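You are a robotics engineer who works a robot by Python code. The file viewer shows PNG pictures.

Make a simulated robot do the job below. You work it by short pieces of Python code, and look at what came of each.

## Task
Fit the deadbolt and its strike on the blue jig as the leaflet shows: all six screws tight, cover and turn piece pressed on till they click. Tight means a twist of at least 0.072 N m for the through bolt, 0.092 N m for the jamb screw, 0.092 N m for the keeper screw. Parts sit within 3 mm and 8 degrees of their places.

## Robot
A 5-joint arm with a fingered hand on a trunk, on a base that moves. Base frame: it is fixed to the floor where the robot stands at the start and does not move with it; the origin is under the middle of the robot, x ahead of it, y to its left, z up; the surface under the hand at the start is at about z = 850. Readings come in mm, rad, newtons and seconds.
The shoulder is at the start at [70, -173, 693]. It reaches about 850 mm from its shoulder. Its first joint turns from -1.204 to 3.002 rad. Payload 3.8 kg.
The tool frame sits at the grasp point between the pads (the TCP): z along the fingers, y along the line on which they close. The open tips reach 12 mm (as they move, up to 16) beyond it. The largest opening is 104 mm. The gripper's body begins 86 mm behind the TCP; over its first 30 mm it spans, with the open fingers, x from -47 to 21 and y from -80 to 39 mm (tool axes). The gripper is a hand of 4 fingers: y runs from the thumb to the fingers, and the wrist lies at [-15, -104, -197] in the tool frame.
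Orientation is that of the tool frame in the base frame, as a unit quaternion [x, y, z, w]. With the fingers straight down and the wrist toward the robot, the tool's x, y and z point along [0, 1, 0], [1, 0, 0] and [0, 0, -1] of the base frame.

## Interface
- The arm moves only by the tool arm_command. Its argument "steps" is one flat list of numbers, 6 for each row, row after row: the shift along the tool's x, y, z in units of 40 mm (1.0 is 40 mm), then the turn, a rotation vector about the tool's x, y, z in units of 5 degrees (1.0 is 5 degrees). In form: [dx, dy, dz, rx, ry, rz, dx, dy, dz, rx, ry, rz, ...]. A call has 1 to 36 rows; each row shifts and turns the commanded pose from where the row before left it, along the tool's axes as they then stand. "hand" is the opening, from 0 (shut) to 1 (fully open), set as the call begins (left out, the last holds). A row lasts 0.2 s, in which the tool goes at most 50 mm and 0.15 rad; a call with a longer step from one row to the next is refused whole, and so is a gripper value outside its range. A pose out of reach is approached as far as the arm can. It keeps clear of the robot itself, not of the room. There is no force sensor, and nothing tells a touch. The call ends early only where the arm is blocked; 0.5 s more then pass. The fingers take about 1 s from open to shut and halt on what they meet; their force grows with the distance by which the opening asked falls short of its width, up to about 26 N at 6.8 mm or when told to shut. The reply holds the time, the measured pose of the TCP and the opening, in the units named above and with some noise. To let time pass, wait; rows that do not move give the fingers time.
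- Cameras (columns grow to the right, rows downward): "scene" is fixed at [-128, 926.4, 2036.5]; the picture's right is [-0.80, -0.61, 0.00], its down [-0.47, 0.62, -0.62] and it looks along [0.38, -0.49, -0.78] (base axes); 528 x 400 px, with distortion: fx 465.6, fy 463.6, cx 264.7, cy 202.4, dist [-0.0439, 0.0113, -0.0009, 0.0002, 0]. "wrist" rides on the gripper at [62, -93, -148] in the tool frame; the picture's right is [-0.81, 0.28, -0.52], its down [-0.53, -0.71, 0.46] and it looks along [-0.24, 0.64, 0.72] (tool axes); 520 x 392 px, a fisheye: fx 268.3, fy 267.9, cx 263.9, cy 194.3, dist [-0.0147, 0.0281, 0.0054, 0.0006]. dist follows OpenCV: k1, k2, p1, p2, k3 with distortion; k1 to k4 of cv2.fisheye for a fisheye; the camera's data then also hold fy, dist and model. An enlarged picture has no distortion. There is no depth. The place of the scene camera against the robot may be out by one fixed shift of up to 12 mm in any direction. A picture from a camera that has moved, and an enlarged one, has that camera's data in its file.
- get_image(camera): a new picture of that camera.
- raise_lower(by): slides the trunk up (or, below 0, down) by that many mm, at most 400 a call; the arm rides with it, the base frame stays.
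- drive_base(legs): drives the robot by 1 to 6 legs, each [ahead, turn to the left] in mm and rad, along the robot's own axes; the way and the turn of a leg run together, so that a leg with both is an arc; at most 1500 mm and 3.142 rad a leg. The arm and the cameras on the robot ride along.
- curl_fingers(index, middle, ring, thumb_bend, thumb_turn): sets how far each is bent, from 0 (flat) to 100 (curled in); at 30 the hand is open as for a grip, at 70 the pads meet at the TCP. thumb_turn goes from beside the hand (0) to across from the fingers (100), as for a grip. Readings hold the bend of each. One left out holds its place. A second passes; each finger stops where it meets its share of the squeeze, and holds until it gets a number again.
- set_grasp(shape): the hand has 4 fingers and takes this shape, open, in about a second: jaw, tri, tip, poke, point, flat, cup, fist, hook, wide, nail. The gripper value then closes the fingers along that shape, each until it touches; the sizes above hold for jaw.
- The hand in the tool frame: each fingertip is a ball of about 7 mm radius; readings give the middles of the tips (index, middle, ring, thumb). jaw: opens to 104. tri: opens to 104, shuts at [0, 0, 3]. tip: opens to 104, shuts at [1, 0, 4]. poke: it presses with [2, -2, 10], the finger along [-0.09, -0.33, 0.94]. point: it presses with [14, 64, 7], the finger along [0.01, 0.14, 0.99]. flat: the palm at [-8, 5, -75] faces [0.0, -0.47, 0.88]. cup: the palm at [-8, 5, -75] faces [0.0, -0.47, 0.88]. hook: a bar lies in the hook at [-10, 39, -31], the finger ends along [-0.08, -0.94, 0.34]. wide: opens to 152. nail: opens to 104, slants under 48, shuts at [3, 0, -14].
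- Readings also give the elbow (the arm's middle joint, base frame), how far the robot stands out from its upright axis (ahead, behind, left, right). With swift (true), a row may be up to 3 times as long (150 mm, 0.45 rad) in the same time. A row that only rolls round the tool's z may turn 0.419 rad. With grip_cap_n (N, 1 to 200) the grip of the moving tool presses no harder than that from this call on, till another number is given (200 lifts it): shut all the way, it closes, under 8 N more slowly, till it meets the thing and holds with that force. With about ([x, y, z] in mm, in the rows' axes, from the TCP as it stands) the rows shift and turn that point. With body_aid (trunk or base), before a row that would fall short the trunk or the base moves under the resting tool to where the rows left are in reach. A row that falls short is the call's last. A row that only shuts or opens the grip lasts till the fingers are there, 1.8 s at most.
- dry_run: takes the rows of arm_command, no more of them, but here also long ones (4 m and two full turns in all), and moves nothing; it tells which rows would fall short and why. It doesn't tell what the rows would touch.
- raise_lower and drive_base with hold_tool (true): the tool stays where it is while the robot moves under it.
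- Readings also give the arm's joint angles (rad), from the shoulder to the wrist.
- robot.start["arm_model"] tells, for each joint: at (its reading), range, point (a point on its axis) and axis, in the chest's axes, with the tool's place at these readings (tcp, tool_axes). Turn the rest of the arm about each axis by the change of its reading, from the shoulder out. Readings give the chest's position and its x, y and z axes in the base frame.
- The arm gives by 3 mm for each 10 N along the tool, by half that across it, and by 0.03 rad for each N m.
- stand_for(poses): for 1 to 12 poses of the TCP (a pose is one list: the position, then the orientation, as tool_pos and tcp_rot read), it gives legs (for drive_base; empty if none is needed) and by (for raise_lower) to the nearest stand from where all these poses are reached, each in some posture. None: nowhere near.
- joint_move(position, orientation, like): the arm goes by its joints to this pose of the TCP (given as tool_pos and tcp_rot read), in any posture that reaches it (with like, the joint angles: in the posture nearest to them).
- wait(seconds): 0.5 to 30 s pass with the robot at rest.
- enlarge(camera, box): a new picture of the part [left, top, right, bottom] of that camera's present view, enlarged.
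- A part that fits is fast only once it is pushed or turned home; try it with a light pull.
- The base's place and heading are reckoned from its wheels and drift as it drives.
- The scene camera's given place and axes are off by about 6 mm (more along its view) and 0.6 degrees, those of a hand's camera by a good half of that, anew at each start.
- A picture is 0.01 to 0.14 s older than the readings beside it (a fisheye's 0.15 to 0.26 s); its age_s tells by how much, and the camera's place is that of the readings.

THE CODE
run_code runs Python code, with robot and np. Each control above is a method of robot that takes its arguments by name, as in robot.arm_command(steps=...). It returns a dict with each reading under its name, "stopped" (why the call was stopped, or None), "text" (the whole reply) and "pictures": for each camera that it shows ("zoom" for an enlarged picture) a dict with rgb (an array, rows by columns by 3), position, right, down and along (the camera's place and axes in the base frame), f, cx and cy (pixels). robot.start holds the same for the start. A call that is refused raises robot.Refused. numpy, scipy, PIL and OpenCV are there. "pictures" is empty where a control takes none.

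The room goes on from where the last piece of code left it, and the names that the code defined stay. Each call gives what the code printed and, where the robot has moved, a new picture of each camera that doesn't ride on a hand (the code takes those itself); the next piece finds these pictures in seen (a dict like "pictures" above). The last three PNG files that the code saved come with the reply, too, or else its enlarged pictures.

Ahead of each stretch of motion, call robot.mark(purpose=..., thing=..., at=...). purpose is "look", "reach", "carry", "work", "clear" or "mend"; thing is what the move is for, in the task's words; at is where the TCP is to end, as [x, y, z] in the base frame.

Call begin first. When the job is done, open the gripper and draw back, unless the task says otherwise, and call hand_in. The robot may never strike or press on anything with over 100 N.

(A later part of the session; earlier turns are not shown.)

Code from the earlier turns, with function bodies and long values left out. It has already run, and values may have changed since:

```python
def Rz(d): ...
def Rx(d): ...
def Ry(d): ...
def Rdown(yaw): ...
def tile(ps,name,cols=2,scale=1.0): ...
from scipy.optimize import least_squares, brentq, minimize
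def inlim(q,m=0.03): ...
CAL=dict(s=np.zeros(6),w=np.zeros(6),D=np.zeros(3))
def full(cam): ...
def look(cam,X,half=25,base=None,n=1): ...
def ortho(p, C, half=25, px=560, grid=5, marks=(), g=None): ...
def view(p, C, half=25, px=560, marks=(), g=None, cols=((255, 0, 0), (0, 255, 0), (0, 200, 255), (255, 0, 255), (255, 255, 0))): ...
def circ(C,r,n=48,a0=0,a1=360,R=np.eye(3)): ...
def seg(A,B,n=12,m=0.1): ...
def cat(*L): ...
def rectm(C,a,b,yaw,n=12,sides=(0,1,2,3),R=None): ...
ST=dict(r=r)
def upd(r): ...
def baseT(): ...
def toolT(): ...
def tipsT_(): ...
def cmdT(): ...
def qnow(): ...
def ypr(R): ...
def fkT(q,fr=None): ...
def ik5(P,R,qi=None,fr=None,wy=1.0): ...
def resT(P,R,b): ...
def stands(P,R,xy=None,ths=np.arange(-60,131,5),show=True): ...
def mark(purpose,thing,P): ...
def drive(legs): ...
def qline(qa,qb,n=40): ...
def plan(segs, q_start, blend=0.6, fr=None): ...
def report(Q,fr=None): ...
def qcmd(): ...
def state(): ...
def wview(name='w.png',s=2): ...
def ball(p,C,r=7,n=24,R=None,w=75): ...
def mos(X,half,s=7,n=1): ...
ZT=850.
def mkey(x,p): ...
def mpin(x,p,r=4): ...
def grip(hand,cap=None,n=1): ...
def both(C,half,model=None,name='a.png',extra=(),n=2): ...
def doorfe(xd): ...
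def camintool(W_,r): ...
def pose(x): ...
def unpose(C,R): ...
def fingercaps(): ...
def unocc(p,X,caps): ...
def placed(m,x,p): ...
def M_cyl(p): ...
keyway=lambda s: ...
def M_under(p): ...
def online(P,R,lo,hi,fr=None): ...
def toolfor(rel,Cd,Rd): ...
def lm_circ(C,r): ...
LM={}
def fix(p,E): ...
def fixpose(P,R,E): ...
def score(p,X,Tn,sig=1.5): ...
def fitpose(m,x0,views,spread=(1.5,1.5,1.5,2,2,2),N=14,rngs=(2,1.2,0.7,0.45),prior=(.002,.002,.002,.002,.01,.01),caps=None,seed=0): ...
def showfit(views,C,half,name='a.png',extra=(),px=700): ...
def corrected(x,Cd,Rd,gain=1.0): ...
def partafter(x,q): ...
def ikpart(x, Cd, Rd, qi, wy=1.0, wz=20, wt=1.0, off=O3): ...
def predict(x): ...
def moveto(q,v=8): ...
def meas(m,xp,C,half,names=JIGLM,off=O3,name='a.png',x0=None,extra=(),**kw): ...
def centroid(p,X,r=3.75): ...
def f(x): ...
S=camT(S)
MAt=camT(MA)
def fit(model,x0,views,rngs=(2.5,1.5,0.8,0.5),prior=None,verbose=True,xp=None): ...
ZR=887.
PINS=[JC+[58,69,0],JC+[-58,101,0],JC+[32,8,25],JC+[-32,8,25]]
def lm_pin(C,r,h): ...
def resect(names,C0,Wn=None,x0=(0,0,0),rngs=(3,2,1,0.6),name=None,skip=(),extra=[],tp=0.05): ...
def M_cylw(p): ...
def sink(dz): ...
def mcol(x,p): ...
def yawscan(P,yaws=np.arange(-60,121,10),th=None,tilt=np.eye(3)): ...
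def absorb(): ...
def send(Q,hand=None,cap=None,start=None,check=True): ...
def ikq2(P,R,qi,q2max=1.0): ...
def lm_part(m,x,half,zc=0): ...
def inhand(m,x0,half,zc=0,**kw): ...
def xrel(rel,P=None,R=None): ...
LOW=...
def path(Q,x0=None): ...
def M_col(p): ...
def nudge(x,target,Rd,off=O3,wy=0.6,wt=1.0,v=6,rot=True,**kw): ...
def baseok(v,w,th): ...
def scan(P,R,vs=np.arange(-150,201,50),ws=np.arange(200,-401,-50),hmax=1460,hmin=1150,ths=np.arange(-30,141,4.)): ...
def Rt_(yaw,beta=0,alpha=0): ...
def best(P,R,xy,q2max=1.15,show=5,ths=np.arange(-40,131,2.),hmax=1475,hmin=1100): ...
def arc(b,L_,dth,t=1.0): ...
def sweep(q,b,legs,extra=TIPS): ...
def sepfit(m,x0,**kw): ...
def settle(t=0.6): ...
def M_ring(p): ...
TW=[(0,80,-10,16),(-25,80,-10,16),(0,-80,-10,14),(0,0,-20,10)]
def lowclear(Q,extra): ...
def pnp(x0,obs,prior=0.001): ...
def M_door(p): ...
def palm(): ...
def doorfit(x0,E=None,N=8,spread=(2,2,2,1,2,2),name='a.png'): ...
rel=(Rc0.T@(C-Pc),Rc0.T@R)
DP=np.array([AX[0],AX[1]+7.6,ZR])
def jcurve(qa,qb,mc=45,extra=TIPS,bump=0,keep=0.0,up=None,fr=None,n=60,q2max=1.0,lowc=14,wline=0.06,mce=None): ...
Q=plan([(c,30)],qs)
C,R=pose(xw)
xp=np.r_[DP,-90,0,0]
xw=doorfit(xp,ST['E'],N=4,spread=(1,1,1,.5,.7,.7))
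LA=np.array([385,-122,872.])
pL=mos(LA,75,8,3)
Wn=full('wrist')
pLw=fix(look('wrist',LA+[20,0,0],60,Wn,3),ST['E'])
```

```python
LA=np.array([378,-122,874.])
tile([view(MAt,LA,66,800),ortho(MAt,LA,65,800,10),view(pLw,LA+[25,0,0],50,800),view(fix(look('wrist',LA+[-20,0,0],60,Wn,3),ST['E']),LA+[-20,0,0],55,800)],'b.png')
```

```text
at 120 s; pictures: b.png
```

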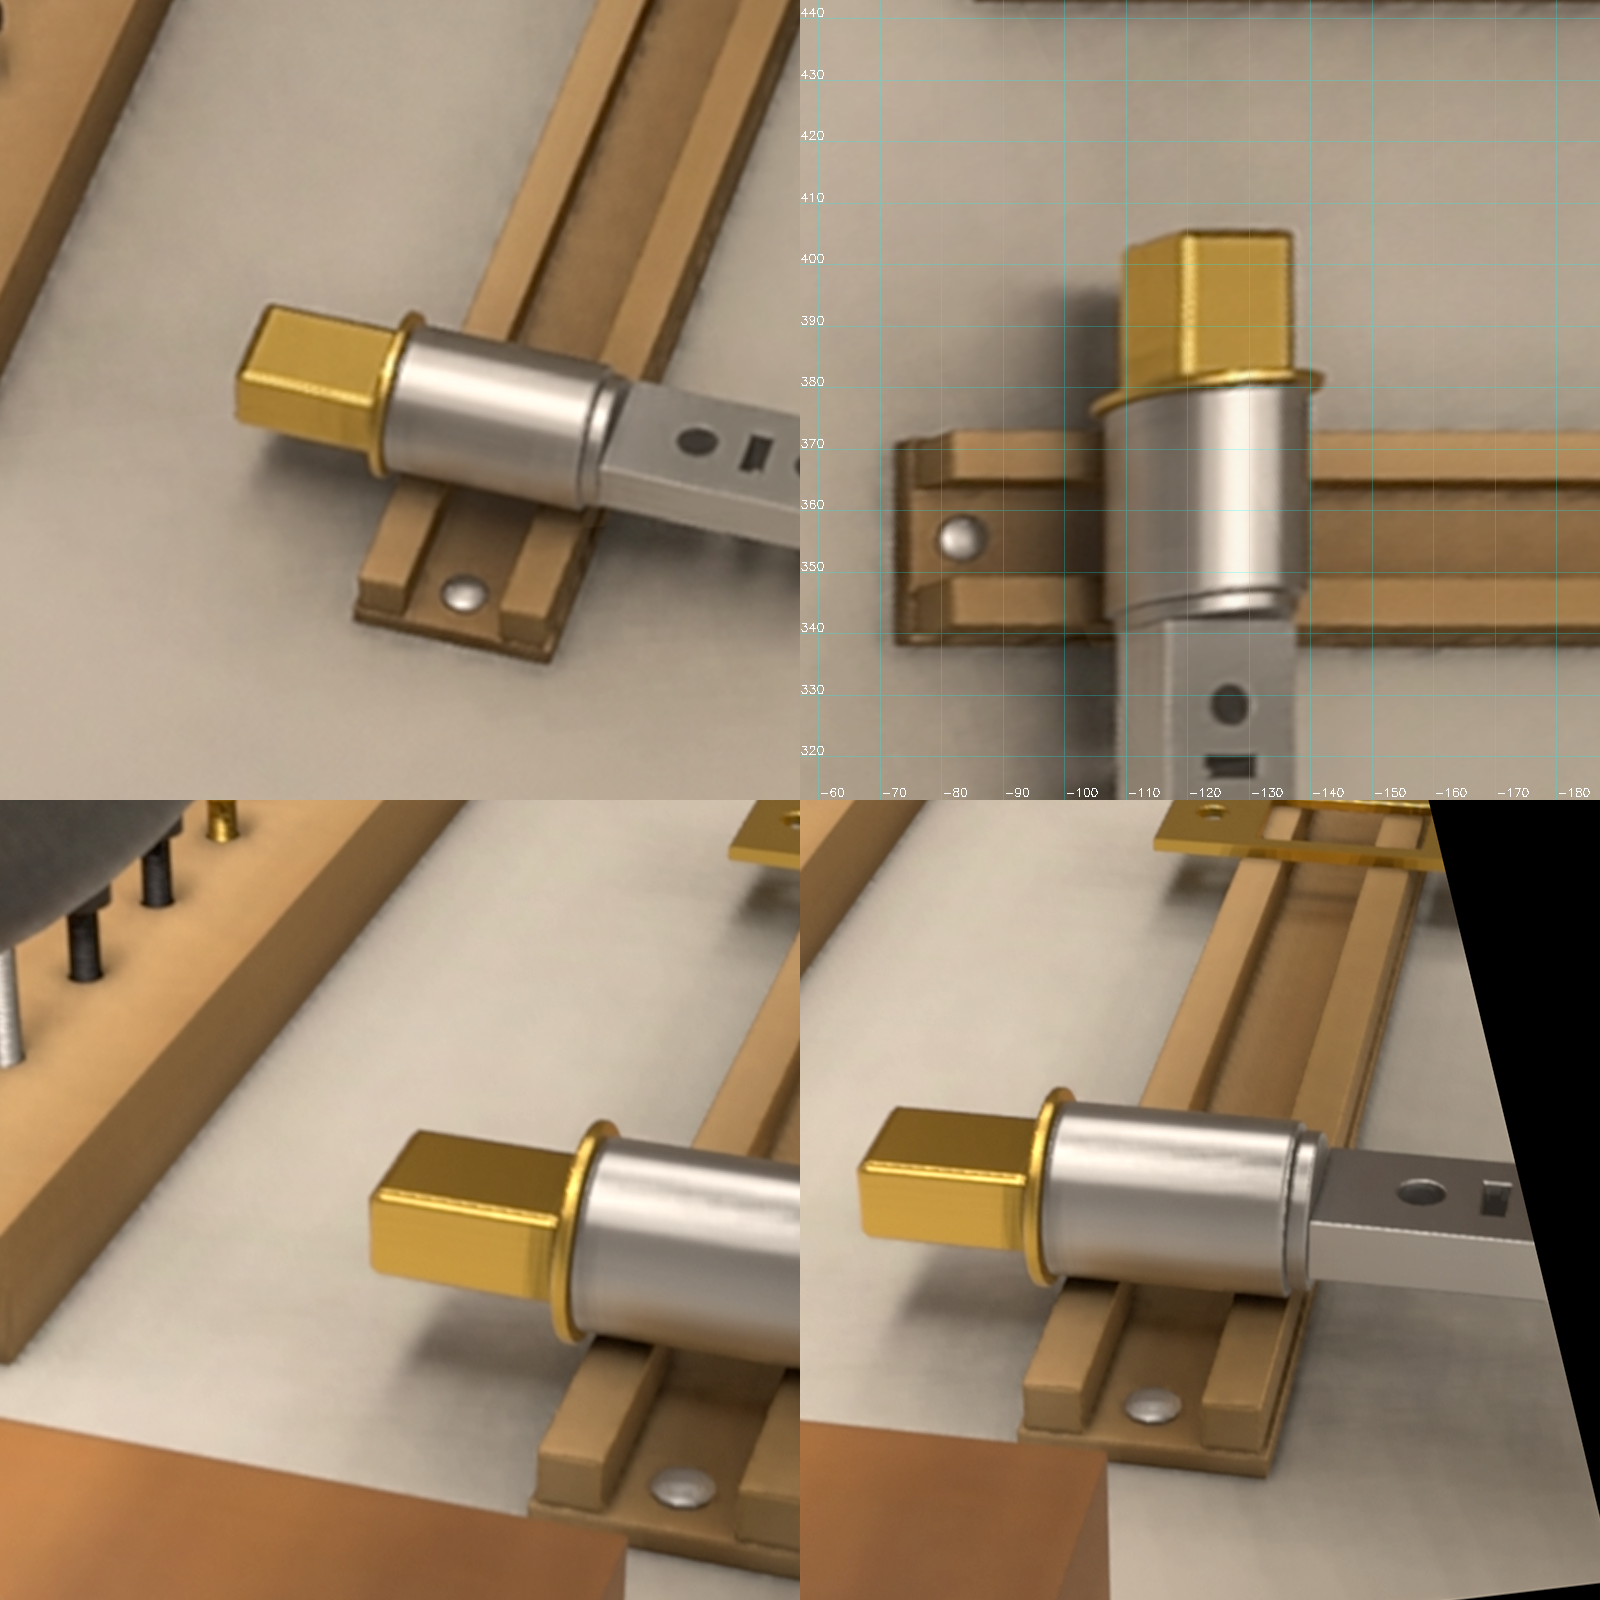

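```python
RY=Ry(90)
def silx(p,r,x0,x1,n=10):
    c=p['position']; d=np.hypot(c[1],c[2]); a=np.arctan2(c[2],c[1]); da=np.arccos(r/d)
    return cat(*[seg([x0,r*np.cos(a+s*da),r*np.sin(a+s*da)],[x1,r*np.cos(a+s*da),r*np.sin(a+s*da)],n) for s in(1,-1)])
def boxx(p,x0,x1,hy,hz,n=10,end=None):
    c=p['position']; s=np.sign(c[1]) if abs(c[1])>hy else 0
    o=[seg([x0,hy,hz],[x1,hy,hz],n),seg([x0,-hy,hz],[x1,-hy,hz],n)]
    if s: o.append(seg([x0,s*hy,-hz],[x1,s*hy,-hz],n))
    if end is not None:
        o.append(seg([end,-hy,hz],[end,hy,hz],8,0.2))
        if s and end>0: o.append(seg([end,s*hy,-hz],[end,s*hy,hz],6,0.2))
    return cat(*o)
LD=dict(rb=12.2,Lb=24.5,by=9,bz=6,ty=10.5,tz=5,xs=-60.,xe=-79.,rf=14.8)
def M_latch(p,d=None):
    d=d or LD; xs=d['xs']; tz=d['tz']
    return cat(silx(p,d['rb'],-31,-2,14),boxx(p,4,d['Lb'],d['by'],d['bz'],10,d['Lb']),boxx(p,-37,d['xe']+4,d['ty'],tz,16,d['xe']),circ([xs+10,0,tz],3.1,16),circ([xs-10,0,tz],3.1,16),rectm([xs,0,tz],3.4,8.2,0,5),silx(p,d['rf'],0.3,1.7,4))
pLw2=fix(look('wrist',LA+[-15,0,0],70,Wn,3),ST['E']); keysL=list(LD)
def ml(x,p): return placed(lambda pp:M_latch(pp,dict(zip(keysL,x[6:]))),x[:6],p)
bestx=None
for z0 in (869,871,873):
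    x=fit(ml,np.r_[378.8,-122.3+(z0-874)*0.9,z0,0,0,0,list(LD.values())],[MAt,pLw2],(2.5,1.5,1,0.6,0.4),prior=[.01]*6+[.3,.1,.3,.3,.3,.3,1,.1,.3]); sc=sum(score(p,*ml(x,p)) for p in (MAt,pLw2)); print(sc)
    if bestx is None or sc>bestx[0]: bestx=(sc,x)
x=bestx[1]; xla=x[:6].copy()
tile([view(p,xla[:3]+[-28,0,0],60,840,marks=[ml(x,p)[0]]) for p in (MAt,pLw2)],'b.png')
xy=baseT()[:2]
print('pick');_=stands([392.5,-122,874.5],Rdown(90),ths=np.arange(70,92,3.))
for w_ in (-82,-40,0): print('place',w_);_=stands([390.4,w_,912],Rdown(0),ths=np.arange(86,112,4.))
```

```text
fit [ 377.72 -125.12  870.54   -0.67    0.55    1.07   11.19   26.98    9.24    6.93    9.42    5.    -60.02  -79.15   15.18] med 0.06
255.82475
fit [ 377.6  -124.9   872.11   -1.13   -0.2     0.8    12.15   27.19    9.12    5.41    9.93    4.57  -60.03  -78.51   13.89] med 0.057
271.43637
fit [ 377.59 -124.89  872.12   -1.12   -0.13    0.78   12.16   27.2     9.13    5.42    9.95    4.57  -60.03  -78.66   13.87] med 0.053
271.74158
pick
th  70.0 h  1404 q [-1.09  1.    1.97 -0.15  0.7 ] sens [-0.05  0.18 -0.28] (75, 'table') los 21
th  73.0 h  1422 q [-1.08  0.92  1.9  -0.11  0.67] sens [-0.04  0.14 -0.23] (75, 'table') los 21
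th  76.0 h  1440 q [-1.07  0.84  1.82 -0.06  0.64] sens [-0.02  0.11 -0.2 ] (75, 'table') los 21
th  79.0 h  1459 q [-1.05  0.77  1.74 -0.    0.61] sens [-0.01  0.09 -0.17] (75, 'table') los 21
th  82.0 h  1478 q [-1.03  0.7   1.65  0.05  0.58] sens [-0.    0.07 -0.15] (75, 'table') los 21
place -82
place -40
place 0
th  90.0 h  1337 q [-0.81  0.83  2.48 -1.86  2.14] sens [0.34 0.02 0.21] (112, 'table') los 44
th  94.0 h  1357 q [-0.91  0.85  2.42 -1.77  2.26] sens [0.29 0.07 0.2 ] (112, 'table') los 44
th  98.0 h  1373 q [-0.99  0.86  2.37 -1.7   2.37] sens [0.25 0.1  0.18] (112, 'table') los 44
th 102.0 h  1386 q [-1.06  0.87  2.33 -1.64  2.47] sens [0.21 0.13 0.16] (112, 'table') los 44
at 120 s; pictures: b.png
```

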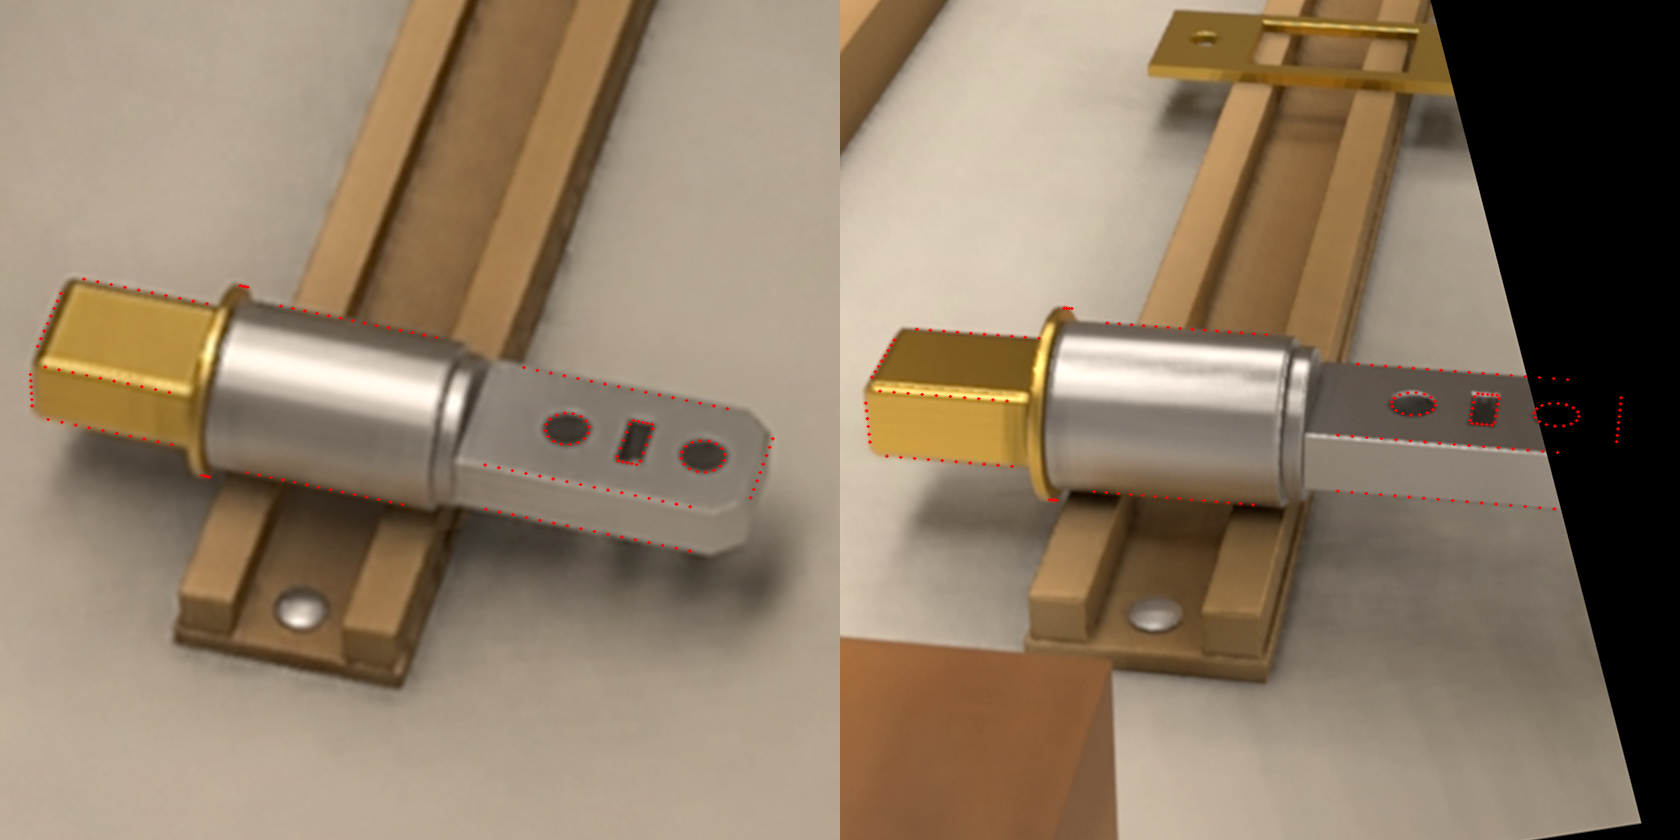

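```python
LD.update(rb=12.15,Lb=27.1,by=9.1,bz=5.5,ty=9.95,tz=4.6,xs=-60,xe=-78.6,rf=13.9)
def slide(xy,th,be=0):
    R=Rt_(0,be); o=stands([390.4,-45,912],R,xy=xy,ths=[th],show=False)
    if not o: return None
    b,q=o[0]; rr=[resT(np.array([390.4,w_,912]),R,b) for w_ in (-88,-45,-2)]
    if any(r is None or not inlim(r[0],0.05) for r in rr): return None
    return f'{th:.0f}/{b[3]:.0f}/res{np.degrees(rr[0][1]):.1f},{np.degrees(rr[2][1]):.1f}/q4 {rr[0][0][2]:.2f}'
b=baseT()
for xy in ([b[0]+100*np.cos(np.radians(b[2]))*-1,b[1]-100],[0,-260],[-30,-240],[-50,-200],[-60,-260],[-30,-300],[-80,-180]):
    print(np.round(xy),'pick',best([392.5,-125,875.5],Rdown(90),xy,show=3))
    print('    ',[s for s in (slide(xy,th) for th in range(70,112,4)) if s])
    print('    tail',best([471,-295,905],Rt_(90,15),xy,show=3),'|',best([390,72,960],Rt_(90,15),xy,show=3),'| b25',best([471,-295,905],Rt_(90,25),xy,show=3),'|',best([390,72,960],Rt_(90,25),xy,show=3))
```

```text
[  30. -276.] pick 
     ['98/1373/res-2.5,0.5/q4 2.37', '102/1399/res-3.6,1.9/q4 2.29', '106/1420/res-4.4,3.0/q4 2.21', '110/1440/res-4.9,3.8/q4 2.14']
    tail  |  | b25  | 
[   0 -260] pick 74/1374/1.15 78/1403/1.02 82/1432/0.90 86/1462/0.80 86/1462/0.80
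     ['90/1364/res-0.3,-1.7/q4 2.37', '94/1390/res-1.9,-0.0/q4 2.29', '98/1412/res-3.0,1.3/q4 2.22', '102/1431/res-3.8,2.4/q4 2.15', '106/1447/res-4.3,3.3/q4 2.08', '110/1462/res-4.8,3.9/q4 2.02']
    tail 56/1436/1.09 58/1449/1.04 60/1462/0.99 60/1462/0.99 | 44/1362/-0.33 46/1329/-0.30 48/1283/-0.27 94/1430/1.11 94/1430/1.11 | b25 48/1398/1.09 50/1416/1.02 52/1434/0.96 54/1452/0.89 56/1471/0.84 56/1471/0.84 | 62/1445/0.02 78/1458/0.39 84/1432/0.59 90/1390/0.94 90/1390/0.94
[ -30 -240] pick 74/1395/1.13 78/1421/1.02 82/1447/0.91 86/1474/0.81 86/1474/0.81
     ['78/1320/res4.6,-5.9/q4 2.45', '82/1354/res1.8,-3.6/q4 2.36', '86/1382/res-0.1,-1.8/q4 2.28', '90/1405/res-1.5,-0.3/q4 2.21', '94/1424/res-2.6,1.0/q4 2.14', '98/1440/res-3.4,2.1/q4 2.08', '102/1453/res-4.0,2.9/q4 2.03', '106/1465/res-4.5,3.7/q4 1.97']
    tail 56/1440/1.13 58/1452/1.08 60/1464/1.03 60/1464/1.03 | 92/1460/1.03 92/1460/1.03 | b25 48/1406/1.13 50/1423/1.07 52/1439/1.01 54/1456/0.95 56/1472/0.90 56/1472/0.90 | 38/1461/-0.34 44/1416/-0.26 50/1323/-0.16 86/1429/0.83 86/1429/0.83
[ -50 -200] pick 72/1409/1.12 76/1432/1.02 80/1455/0.92 82/1466/0.87
     ['74/1343/res2.9,-4.9/q4 2.39', '78/1368/res0.7,-3.0/q4 2.31', '82/1389/res-1.0,-1.3/q4 2.25', '86/1405/res-2.2,0.2/q4 2.20', '90/1419/res-3.2,1.5/q4 2.15']
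    tail 56/1451/1.12 58/1461/1.07 60/1472/1.02 60/1472/1.02 | 86/1447/1.11 86/1447/1.11 | b25 48/1426/1.12 50/1440/1.07 52/1455/1.01 54/1469/0.96 54/1469/0.96 | 38/1323/-0.32 40/1289/-0.28 42/1238/-0.24 42/1238/-0.24
[ -60 -260] pick 78/1409/1.12 82/1434/1.01 86/1460/0.91 88/1472/0.86
     ['74/1308/res7.3,-7.3/q4 2.38', '78/1353/res4.1,-5.1/q4 2.27', '82/1388/res2.0,-3.4/q4 2.18', '86/1416/res0.4,-1.9/q4 2.10', '90/1441/res-0.8,-0.7/q4 2.02', '94/1461/res-1.7,0.4/q4 1.94', '98/1479/res-2.3,1.2/q4 1.87']
    tail 60/1445/1.13 62/1457/1.08 64/1469/1.03 64/1469/1.03 | 94/1461/1.13 94/1461/1.13 | b25 52/1413/1.13 54/1429/1.07 56/1446/1.01 58/1463/0.95 58/1463/0.95 | 36/1455/-0.34 40/1421/-0.29 44/1371/-0.23 48/1271/-0.17 48/1271/-0.17
[ -30 -300] pick 80/1392/1.14 84/1421/1.02 88/1450/0.90 90/1465/0.85
     ['86/1362/res3.0,-4.0/q4 2.27', '90/1399/res1.0,-2.3/q4 2.16', '94/1430/res-0.4,-1.0/q4 2.07', '98/1456/res-1.3,0.1/q4 1.98', '102/1480/res-2.1,0.9/q4 1.89']
    tail 60/1430/1.13 62/1444/1.08 64/1458/1.02 66/1472/0.97 66/1472/0.97 | 42/1376/-0.33 44/1342/-0.31 46/1295/-0.28 48/1208/-0.25 100/1469/1.07 100/1469/1.07 | b25 52/1387/1.15 54/1406/1.07 56/1425/1.00 58/1445/0.93 60/1466/0.87 60/1466/0.87 | 58/1457/-0.04 92/1465/0.75 94/1446/0.87 94/1446/0.87
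[ -80 -180] pick 72/1418/1.13 76/1438/1.03 80/1459/0.94 82/1469/0.89
     ['70/1366/res2.4,-4.4/q4 2.26', '74/1389/res0.7,-2.8/q4 2.20', '78/1407/res-0.8,-1.3/q4 2.14', '82/1422/res-1.9,0.0/q4 2.09', '86/1433/res-2.9,1.2/q4 2.05', '90/1441/res-3.7,2.3/q4 2.02']
    tail 58/1454/1.11 60/1464/1.07 62/1473/1.02 62/1473/1.02 | 84/1459/1.13 84/1459/1.13 | b25 50/1436/1.12 52/1449/1.07 54/1462/1.02 54/1462/1.02 | 34/1203/-0.33 80/1447/0.93 80/1447/0.93
at 120 s; pictures: none, as the robot has not moved
```

```python
def scurve(b,tgt):
    def f(x):
        e=arc(arc(b,x[0],x[1]),x[2],tgt[2]-b[2]-x[1]); return np.r_[(e[:2]-tgt[:2])*5,x[1]*0.02,(tgt[2]-b[2]-x[1])*0.02,(x[0]-x[2])*0.01]
    d=(np.array(tgt[:2])-b[:2])@Rz(b[2])[:2,0]
    x=least_squares(f,[d/2,0,d/2]).x; return [(x[0],x[1]),(x[2],tgt[2]-b[2]-x[1])]
absorb(); DOORX=np.r_[390.45,79.5,ZR,-90,0,0]
mark('clear','door block',ST['cmd'][0]+[0,0,42])
r=upd(robot.curl_fingers(index=24,middle=24,thumb_bend=12)); print(r['fingertips'])
sink(-42); LOW['jigtop']=([338,10,ZT],[442,149,931])
pdd=mos([390,79,915],95,7,2); x=fitpose(M_door,DOORX,[pdd],prior=(.01,.01,3,.01,3,3),spread=(.4,.4,0,.3,0,0),N=4,caps=fingercaps()+palm()); showfit([pdd],[390,79,915],90)
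legs=scurve(baseT(),[-28,-240,85]); print(legs); sweep(qnow(),baseT(),legs,TW)
```

```text
[[7.1, 68.0, -0.8], [-11.0, 70.5, 1.8], [-28.4, 67.7, -2.0], [-2.3, -74.1, -4.8]]
t 122.1 tool [390.53  90.14 964.54] ypr [  1.99  -1.19 -12.67] gap 126.4 base [  16.15 -174.31   97.66 1483.14]
  score 0.781 [391.08  79.02 887.   -89.81   0.04  -0.  ]
  score 0.780 [391.1   79.01 887.   -89.81   0.03  -0.01]
  score 0.780 [391.08  78.99 887.   -89.83   0.02  -0.01]
[(np.float64(-21.40824404594434), np.float64(-73.63762634274248)), (np.float64(-62.16805202174323), np.float64(60.98256521173133))]
sweep (105, 'drv') low 33 end [ -28.  -240.    85.  1483.1]
at 122 s; pictures: scene, a.png
```

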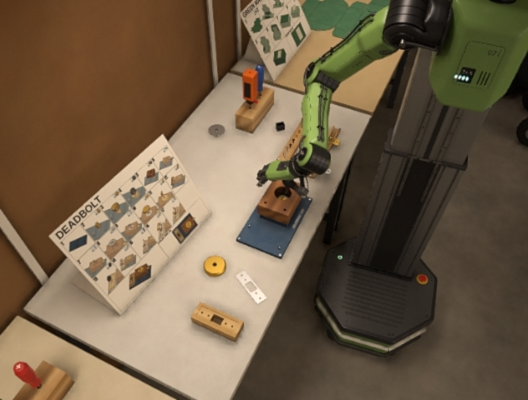

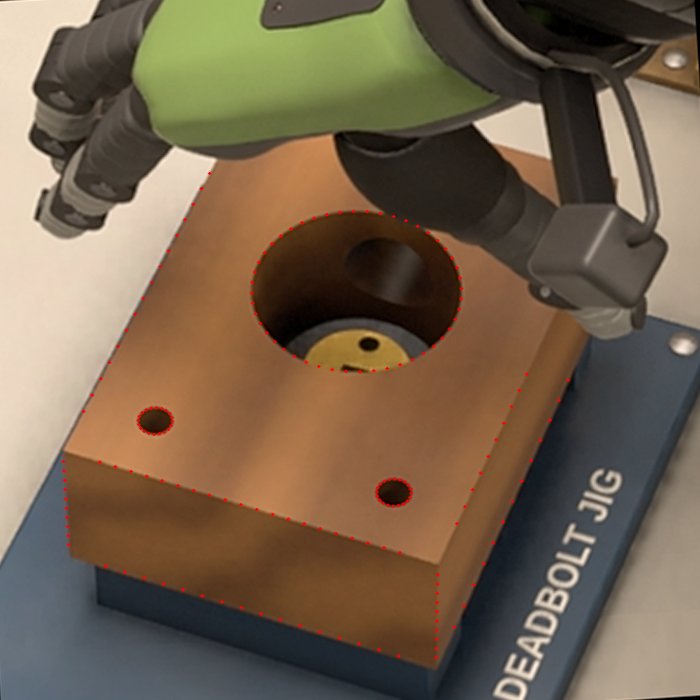

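```python
def tdt(b,tgt,back=None):
    d=np.array(tgt[:2])-b[:2]; a=np.degrees(np.arctan2(d[1],d[0])); L_=np.linalg.norm(d)
    w=lambda x:(x+180)%360-180
    if back is None: back=abs(w(a-b[2]))>90
    if back: a=w(a+180); L_=-L_
    return [(0,w(a-b[2])),(L_,0),(0,w(tgt[2]-a))]
DOORX=np.r_[391.0,79.2,887.2,-89.8,0,0]
legs=tdt(baseT(),[-28,-240,85]); print(legs); sweep(qnow(),baseT(),legs,TW)
mark('reach','latch',[392,-125,876]); drive(legs)
r=upd(robot.set_grasp(shape='tip')); print(r['fingertips'],r['finger_gap'],r['bend'])
CL,RL=pose(xla); Pg=CL+RL@[14.0,0,0]+[0,0,3.7]; Rg=Rdown(90+xla[3])
(bb,qg),=stands(Pg,Rg,ths=[baseT()[2]]); print(baseT())
```

```text
[(0, np.float64(-41.555555290421296)), (np.float64(-79.14891497615817), 0), (0, np.float64(28.900494159410158))]
sweep (103, 'drv') low 33 end [ -28.  -240.    85.  1483.1]
base [ -27.147 -238.697   84.479 1481.141]
[[1.0, 59.2, 1.8], [-8.9, -4.0, -42.2], [-25.4, -6.7, -52.6], [-0.5, -60.0, 1.8]] 99.1 [30.0, 90.0, 93.0, 33.0, 98.0]
th  84.4 h  1467 q [-0.97  0.82  1.63  0.    0.76] sens [ 0.01  0.1  -0.17] (76, 'table') los 21
[ -26.481 -238.422   84.427 1481.841]
at 128 s; pictures: scene
```

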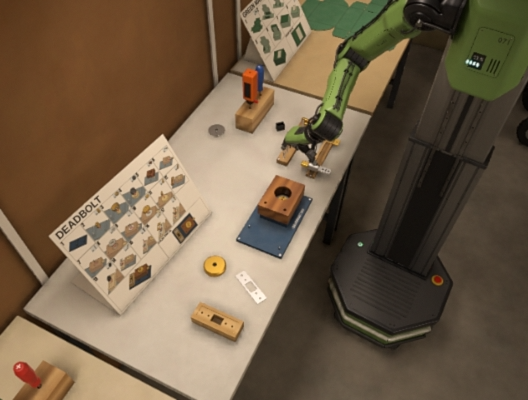

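```python
qs=qcmd(); print(ST['cmd'][0])
qv=ikq2(fkT(qg)[0]+[0,0,22],Rg,qg)
TT=[(0,30,2,9),(0,-30,2,9),(-12,25,-40,18)]
c=jcurve(qs,qv,40,extra=TT,bump=5); Q=plan([(c,44),(qline(qv,qg,8),16)],qs); report(Q); path(Q); print(lowclear(Q[:-3],TT))
send(Q,hand=0.42); settle(); print(ST['r']['fingertips'])
Wn=wview(); pa,pb_=both(CL+[-20,0,0],62,lambda p:placed(M_latch,xla,p),extra=[tipsT_()])
```

```text
[397.104 -66.315 964.887]
rows 18 clear (90, 'table') end [ 391.5 -125.2  890.1] [88.88 -0.02  0.01] [-0.97  0.82  1.63  0.    0.76]
[[ 397.1  -67.2  964.1   -9.6   -4.3  -12.     0.6]
 [ 397.2  -69.3  962.3   -5.4   -4.1  -11.9    0.6]
 [ 397.6  -72.3  960.     0.6   -3.7  -11.8    0.6]
 [ 397.9  -75.5  957.6    7.9   -3.2  -11.9    0.7]
 [ 398.2  -78.7  955.3   15.3   -2.6  -12.1    0.7]
 [ 398.2  -81.7  952.9   22.8   -1.9  -12.3    0.7]
 [ 397.8  -84.7  950.1   30.2   -1.2  -12.5    0.8]
 [ 397.2  -87.8  947.    37.7   -0.6  -12.6    0.8]
 [ 396.2  -91.1  943.3   45.1   -0.   -12.6    0.8]
 [ 395.   -94.7  939.2   52.5    0.5  -12.4    0.9]
 [ 393.7  -98.8  934.7   59.9    0.8  -11.9    0.9]
 [ 392.6 -103.5  929.7   67.3    0.8  -11.     0.9]
 [ 391.8 -108.7  924.4   74.5    0.6   -9.7    1. ]
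 [ 391.5 -114.7  919.2   81.4   -0.1   -7.7    1. ]
 [ 391.5 -120.4  914.9   86.8   -1.1   -5.3    1. ]
 [ 392.  -124.2  910.2   89.6   -1.6   -3.1    0.9]
 [ 392.6 -125.2  899.1   89.5   -0.8   -1.1    0.9]
 [ 391.5 -125.2  890.1   88.9   -0.     0.     0.8]]
19.0
t 131.6 tool [ 390.77 -125.45  890.04] ypr [88.85 -0.22  0.14] gap 42.7 base [ -26.99 -238.42   84.44 1482.54]
[[0.4, 28.6, 4.0], [-9.1, -4.1, -46.9], [-25.4, -7.1, -54.9], [0.0, -30.2, 2.4]]
at 132 s; pictures: scene, w.png, a.png
```

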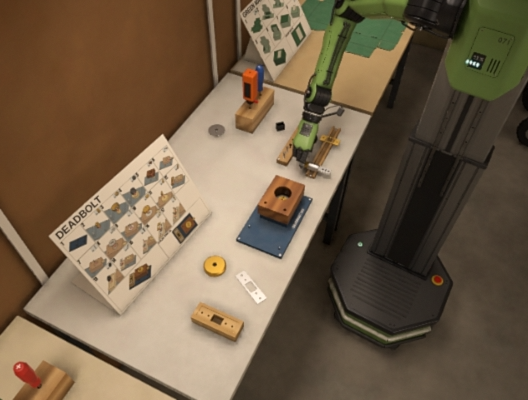

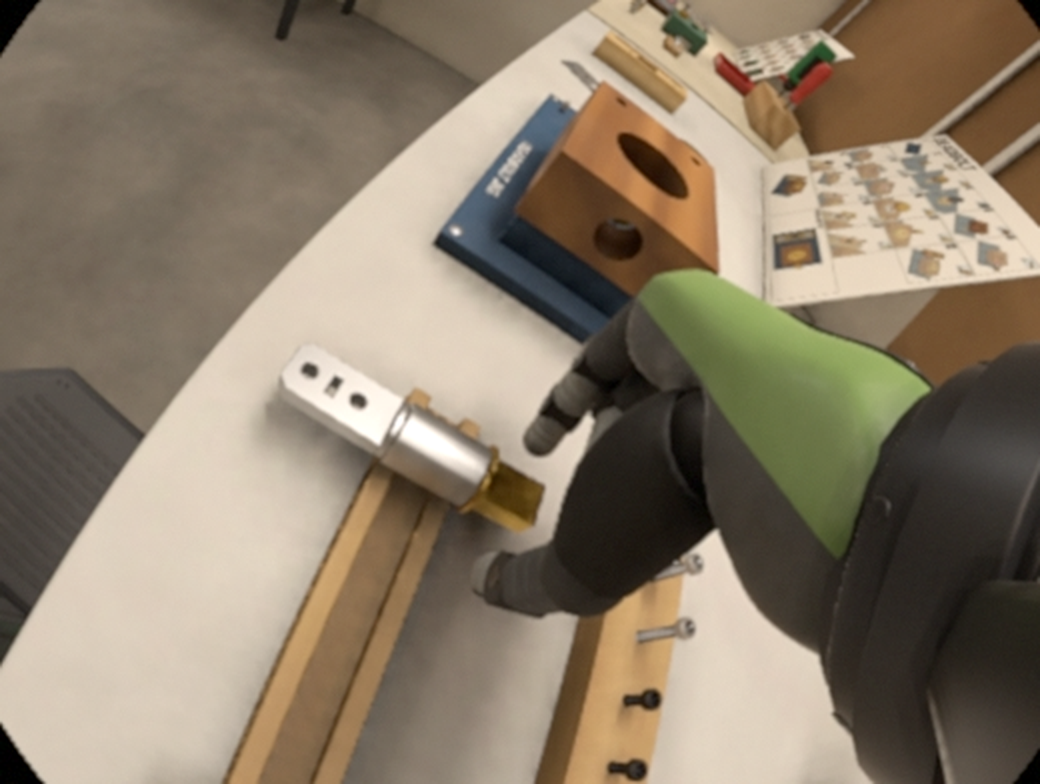

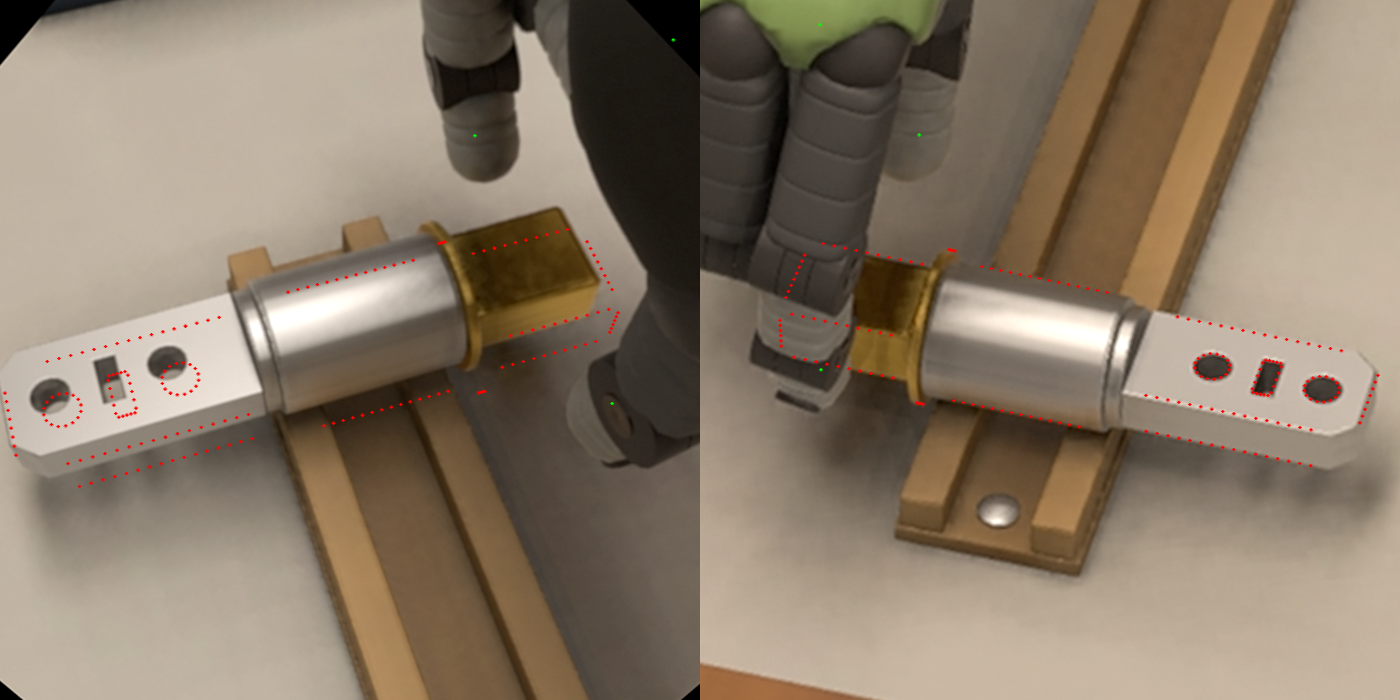

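```python
def absorb(yaw=False):
    C0,x=ST['E']; a=-x[5] if yaw else 0; D=CAL['D']; t=np.array([D[0],D[1],D[3]]); dR=Rz(a)
    t=C0+dR@(t-C0-x[:3]); CAL['D']=np.array([t[0],t[1],D[2]+a,t[2]]); ST['E']=(C0,np.r_[0,0,0,x[3],x[4],x[5]+a]); P,R=ST['cmd']; ST['cmd']=(C0+dR@(P-C0-x[:3]),dR@R)
LM['door']=lm_part(M_door,DOORX,85,25); LM['latch']=dict(C=CL+[-28,0,0],half=58,m=lambda p:placed(M_latch,xla,p))
E=resect(['js1','door','latch'],CL,Wn,x0=(-1.5,4,0),rngs=(4,3,2,1,0.6),extra=palm()[:1],name='b.png')
a=fix(look('wrist',CL+[-28,0,0]+E[1][:3],66,Wn,4),E); b=mos(CL+[-28,0,0],62,8,3)
x=fit(ml,np.r_[xla,list(LD.values())],[a,MAt,pLw2],(1.5,1,0.6,0.4),prior=[.01]*6+[.3,.1,.3,.3,.3,.3,1,.1,.3])
B0=pose(DOORX)[0]+pose(DOORX)[1]@[67.55,0,21.4]; pbore=fix(look('wrist',B0+E[1][:3],28,Wn,4),E)
mb_=lambda x,p:circ([x[0],B0[1],x[1]],x[2],48,R=Rx(90))
xb=fit(mb_,[B0[0],B0[2],12.7],[pbore],(3,2,1,0.5)); print(B0)
tile([view(a,CL+[-28,0,0],58,700,marks=[ml(x,a)[0]]),view(pbore,B0,24,700,marks=[mb_(xb,0)[0],placed(M_door,DOORX,pbore)[0]])],'a.png')
```

```text
resect [-1.34  3.03  0.4   0.03 -0.03 -0.11] {'js1': [0.2, -0.8], 'door': [-0.0, 0.2], 'latch': [-0.0, -0.0]}
fit [ 377.56 -124.67  872.3    -1.01    0.61    0.7    12.14   27.09    9.33    5.32   10.17    4.5   -60.01  -77.47   13.83] med 0.059
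fit [391.59 908.17  12.62] med 0.024
[391.236  11.65  908.6  ]
at 132 s; pictures: b.png, a.png
```

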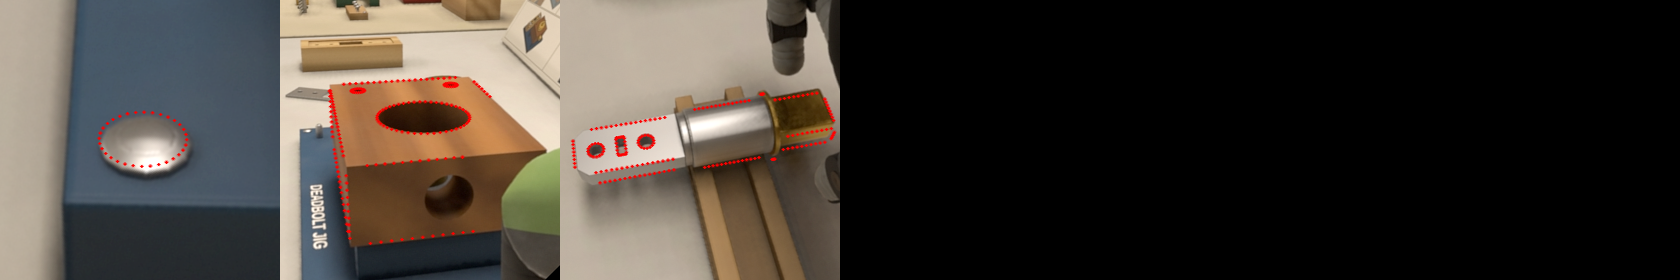

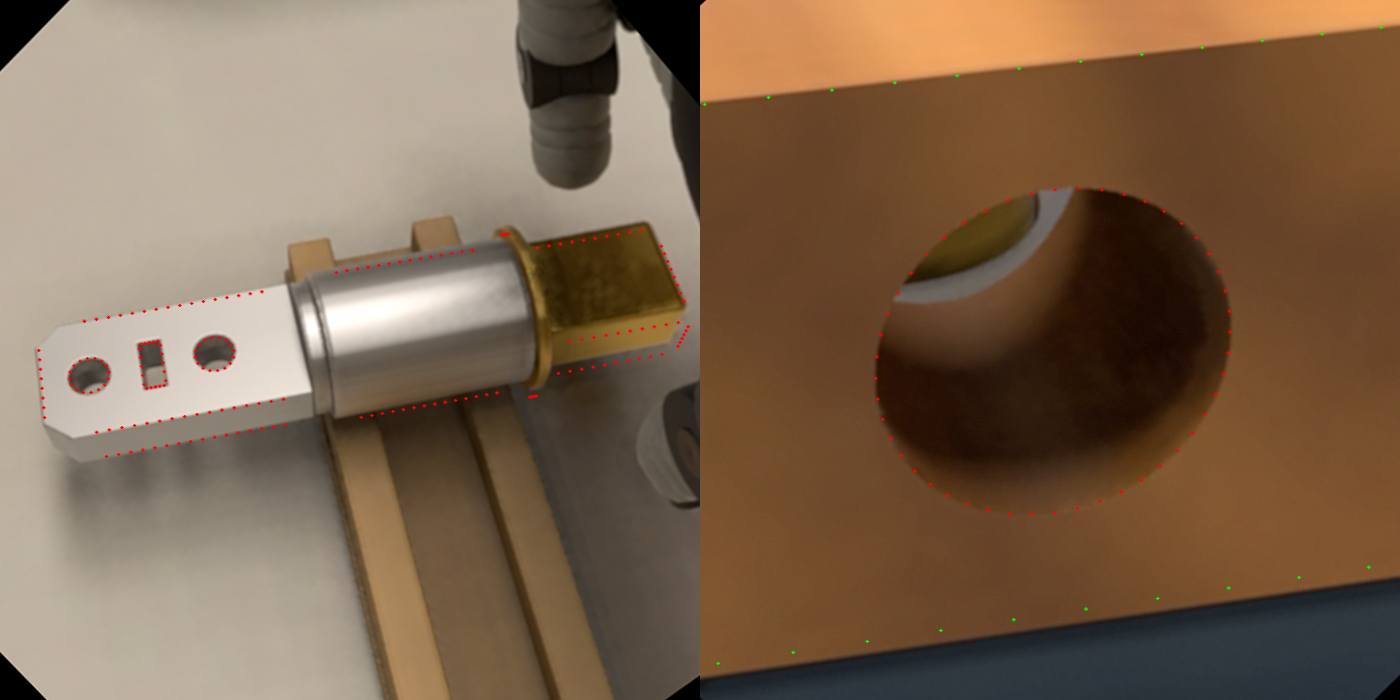

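```python
def M_latch(p,d=None):
    d=d or LD; xs=d['xs']; tz=d['tz']
    return cat(silx(p,d['rb'],-30,-1,16),boxx(p,5,d['Lb'],d['by'],d['bz'],12,d['Lb']),boxx(p,-37,d['xe']+4,d['ty'],tz,16,d['xe']),circ([xs+10,0,tz],3.1,16),circ([xs-10,0,tz],3.1,16),rectm([xs,0,tz],3.4,8.2,0,5),silx(p,d['rf'],1.2,2.4,3))
LD.update(by=9,bz=5.8,ty=10,tz=4.7,xe=-78.4)
xf=fitpose(M_latch,[377.6,-124.3,872.3,0,0,0],[a,MAt],spread=(.5,.7,.7,.7,1.5,.7),N=14,caps=[])
x=fit(ml,np.r_[xf,list(LD.values())],[a,MAt],(0.8,0.6,0.4),prior=[.01]*6+[.3,.1,.3,.3,.3,.3,1,.1,.3])
tile([view(p,CL+[-28,0,0],58,840,marks=[ml(x,p)[0]]) for p in (a,MAt)],'a.png')
```

```text
score 0.764 [ 377.45 -123.92  873.09   -0.3     1.15   -0.08]
  score 0.760 [ 377.47 -123.89  873.13   -0.25    1.96   -0.22]
  score 0.759 [ 377.56 -123.93  873.08   -0.28    1.75   -0.19]
fit [ 377.49 -123.9   873.2    -0.27   -0.42    0.09   12.13   26.8     8.99    5.58   10.44    4.34  -60.    -78.18   13.82] med 0.037
at 132 s; pictures: a.png
```

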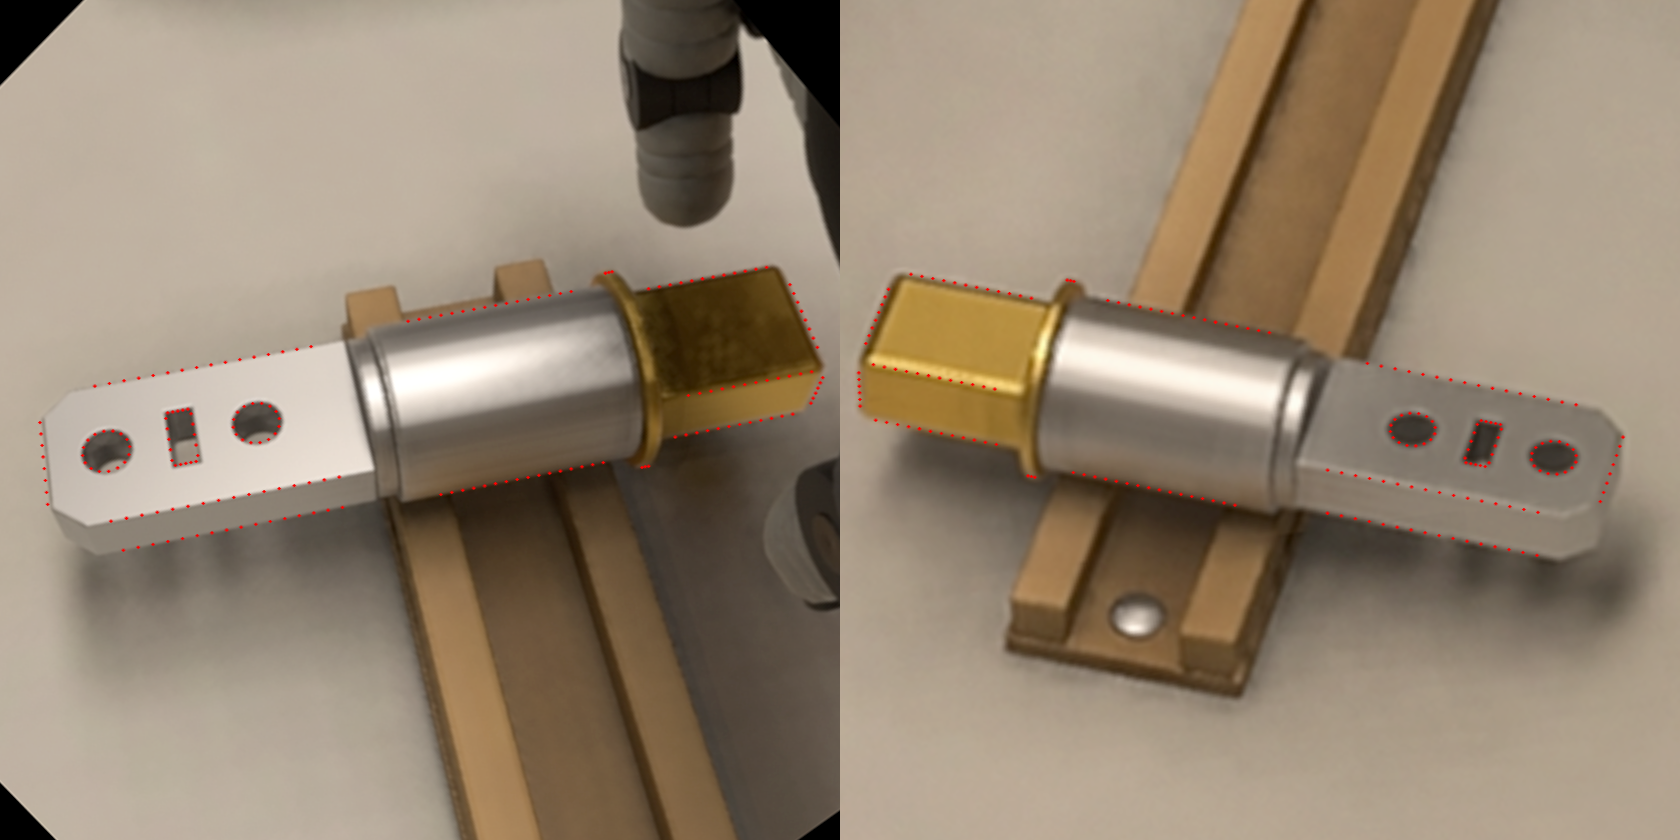

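```python
LD.update(rb=12.13,Lb=26.8,by=9,bz=5.6,ty=10.4,tz=4.4,xe=-78.0,rf=13.8); xla=np.r_[377.5,-123.9,873.15,-0.27,0,0]; CL,RL=pose(xla)
def M_door(p,H=43.6): 
    o=[rectm([0,0,H],135.1,100,0,20),circ([7.6,0,H],26.9),circ([-50.45,32,H],4.3,20),circ([-50.45,-32,H],4.3,20)]
    c=p['position']
    for i,j in ((1,1),(1,-1),(-1,1),(-1,-1)):
        vx,vy=i*c[0]>67.5,j*c[1]>50
        if vx or vy: o.append(seg([i*67.55,j*50,0],[i*67.55,j*50,H],10))
    for i in (1,-1):
        if i*c[0]>67.5: o.append(seg([i*67.55,-50,0],[i*67.55,50,0],16))
        if i*c[1]>50: o.append(seg([-67.55,i*50,0],[67.55,i*50,0],16))
    if c[0]>90: o.append(circ([67.55,0,H/2],12.65,32,R=Ry(90)))
    return cat(*o)
DOORX=fitpose(M_door,DOORX,[pdd],prior=(.01,.01,3,.01,3,3),spread=(.4,.4,0,.3,0,0),N=3,caps=[]); 
LM['door']=lm_part(M_door,DOORX,85,25); LM['latch']=dict(C=CL+[-28,0,0],half=58,m=lambda p:placed(M_latch,xla,p))
ST['E']=resect(['js1','door','latch'],CL,Wn,x0=(-1.3,3,0),extra=palm()[:1]); absorb(); state()
def trim(P,R=None,v=8,wy=1.0,**kw):
    # bring the measured tool to P, by shifting the commanded pose by the difference
    Pm,Rm=toolT(); Pc,Rc_=ST['cmd']; qs=ik5(Pc,Rc_,qnow()); Rn=Rc_ if R is None else R
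    q=ik5(Pc+(np.asarray(P)-Pm),Rn,qs,wy=wy); print('trim',(np.asarray(P)-Pm).round(2),ypr(fkT(q)[1]).round(2)); return send(plan([(qline(qs,q,12),v)],qs),**kw)
Pg=CL+RL@[13.5,0,0]+[0,0,3.5]
trim([Pg[0],Pg[1],toolT()[0][2]-1],Rdown(89.7)); sink(toolT()[0][2]-Pg[2]); settle()
pa,pb_=both(CL+[10,0,3],32,lambda p:placed(M_latch,xla,p),extra=[tipsT_()])
```

```text
score 0.706 [390.76  79.86 887.2  -89.82   0.1    0.01]
  score 0.705 [390.76  79.83 887.2  -89.83   0.07  -0.  ]
  score 0.705 [390.83  79.82 887.2  -89.79   0.06  -0.01]
resect [-1.25  3.59 -0.69  0.    0.02 -0.19] {'js1': [-0.1, -0.1], 'door': [0.1, -0.1], 'latch': [0.0, 0.0]}
t 132.2 tool [ 392.34 -129.    890.63] ypr [88.85 -0.23  0.02] gap 42.7 base [ -25.49 -241.76   84.44 1483.23]
trim [-1.34  5.03 -1.  ] [89.24  0.64  0.67]
t 132.8 tool [ 392.04 -125.37  888.73] ypr [88.96  0.5   0.41] gap 42.7 base [ -25.45 -241.56   84.44 1483.23]
t 133.6 tool [ 391.74 -124.8   876.33] ypr [89.08  0.5   0.41] gap 42.7 base [ -25.35 -241.07   84.44 1470.23]
at 134 s; pictures: scene, a.png
```

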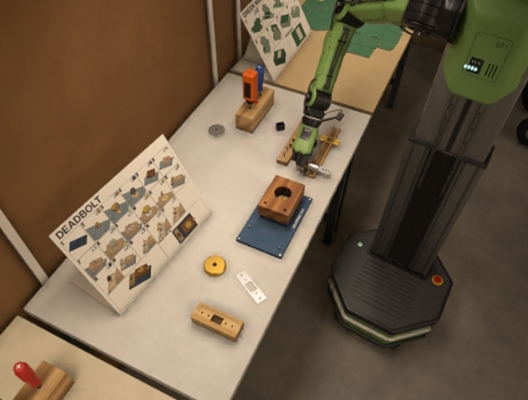

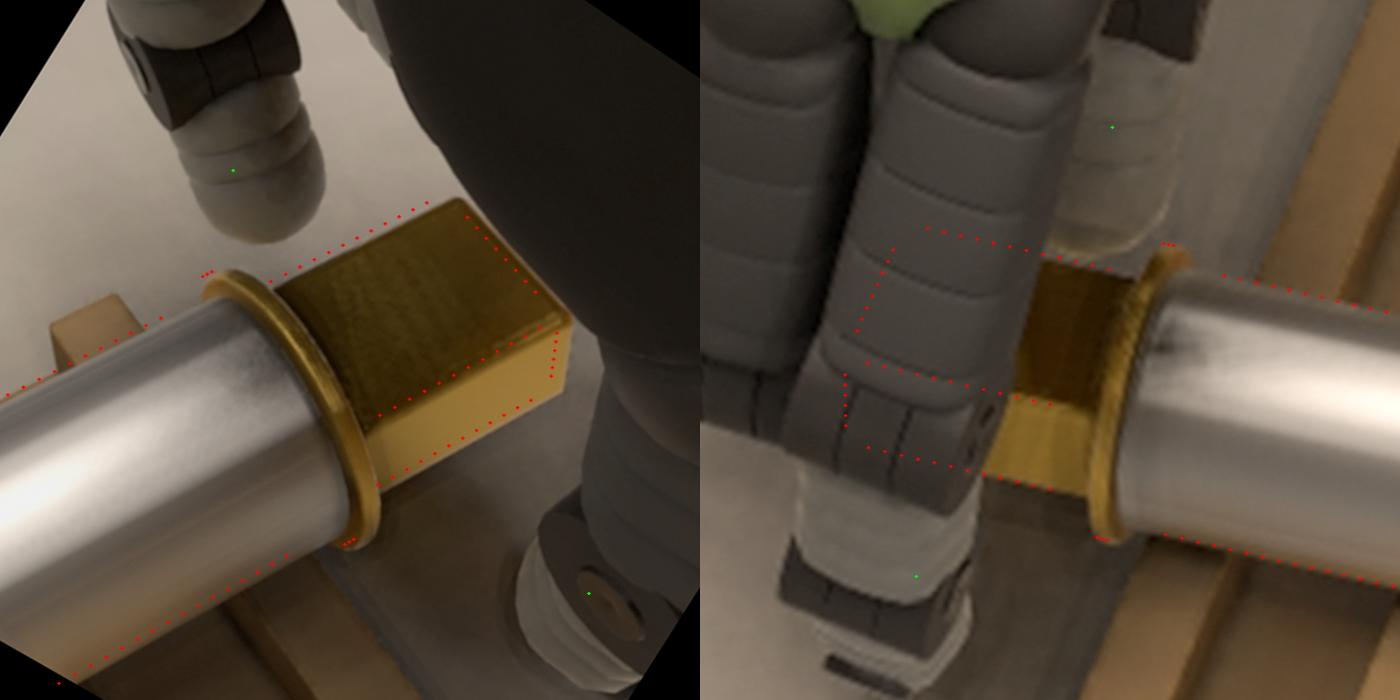

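```python
Wn=full('wrist'); E=resect(['js1','door','latch'],CL,Wn,extra=palm()[:1]); tp=tipsT_(); Pf,Rf=fixpose(*toolT(),E); print(CAL['D'],Pf)
tn=[Pf+Rf@np.array(t) for t in ([0.4,28.4,3.7],[0,-28.4,3.3])]
aw=[fix(look('wrist',t+E[1][:3],20,Wn,4),E) for t in tn]; as_=[look('scene',t,25,S,8) for t in tn]
VW=[view(p,t,16,480) for p,t in zip(aw,tn)]; VS=[view(p,t,16,480) for p,t in zip(as_,tn)]
tile([view(p,t,16,480,marks=[ball(p,t,7,48,w=180)[0],[t]]) for p,t in zip(aw+as_,tn+tn)],'a.png',2,1.3)
```

```text
resect [ 1.11 -0.87 -0.22 -0.06  0.   -0.25] {'js1': [-0.1, -0.1], 'door': [0.1, -0.1], 'latch': [0.1, 0.0]}
[-9.823  3.092  0.751  3.135] [ 390.474 -124.155  876.558]
at 134 s; pictures: a.png
```

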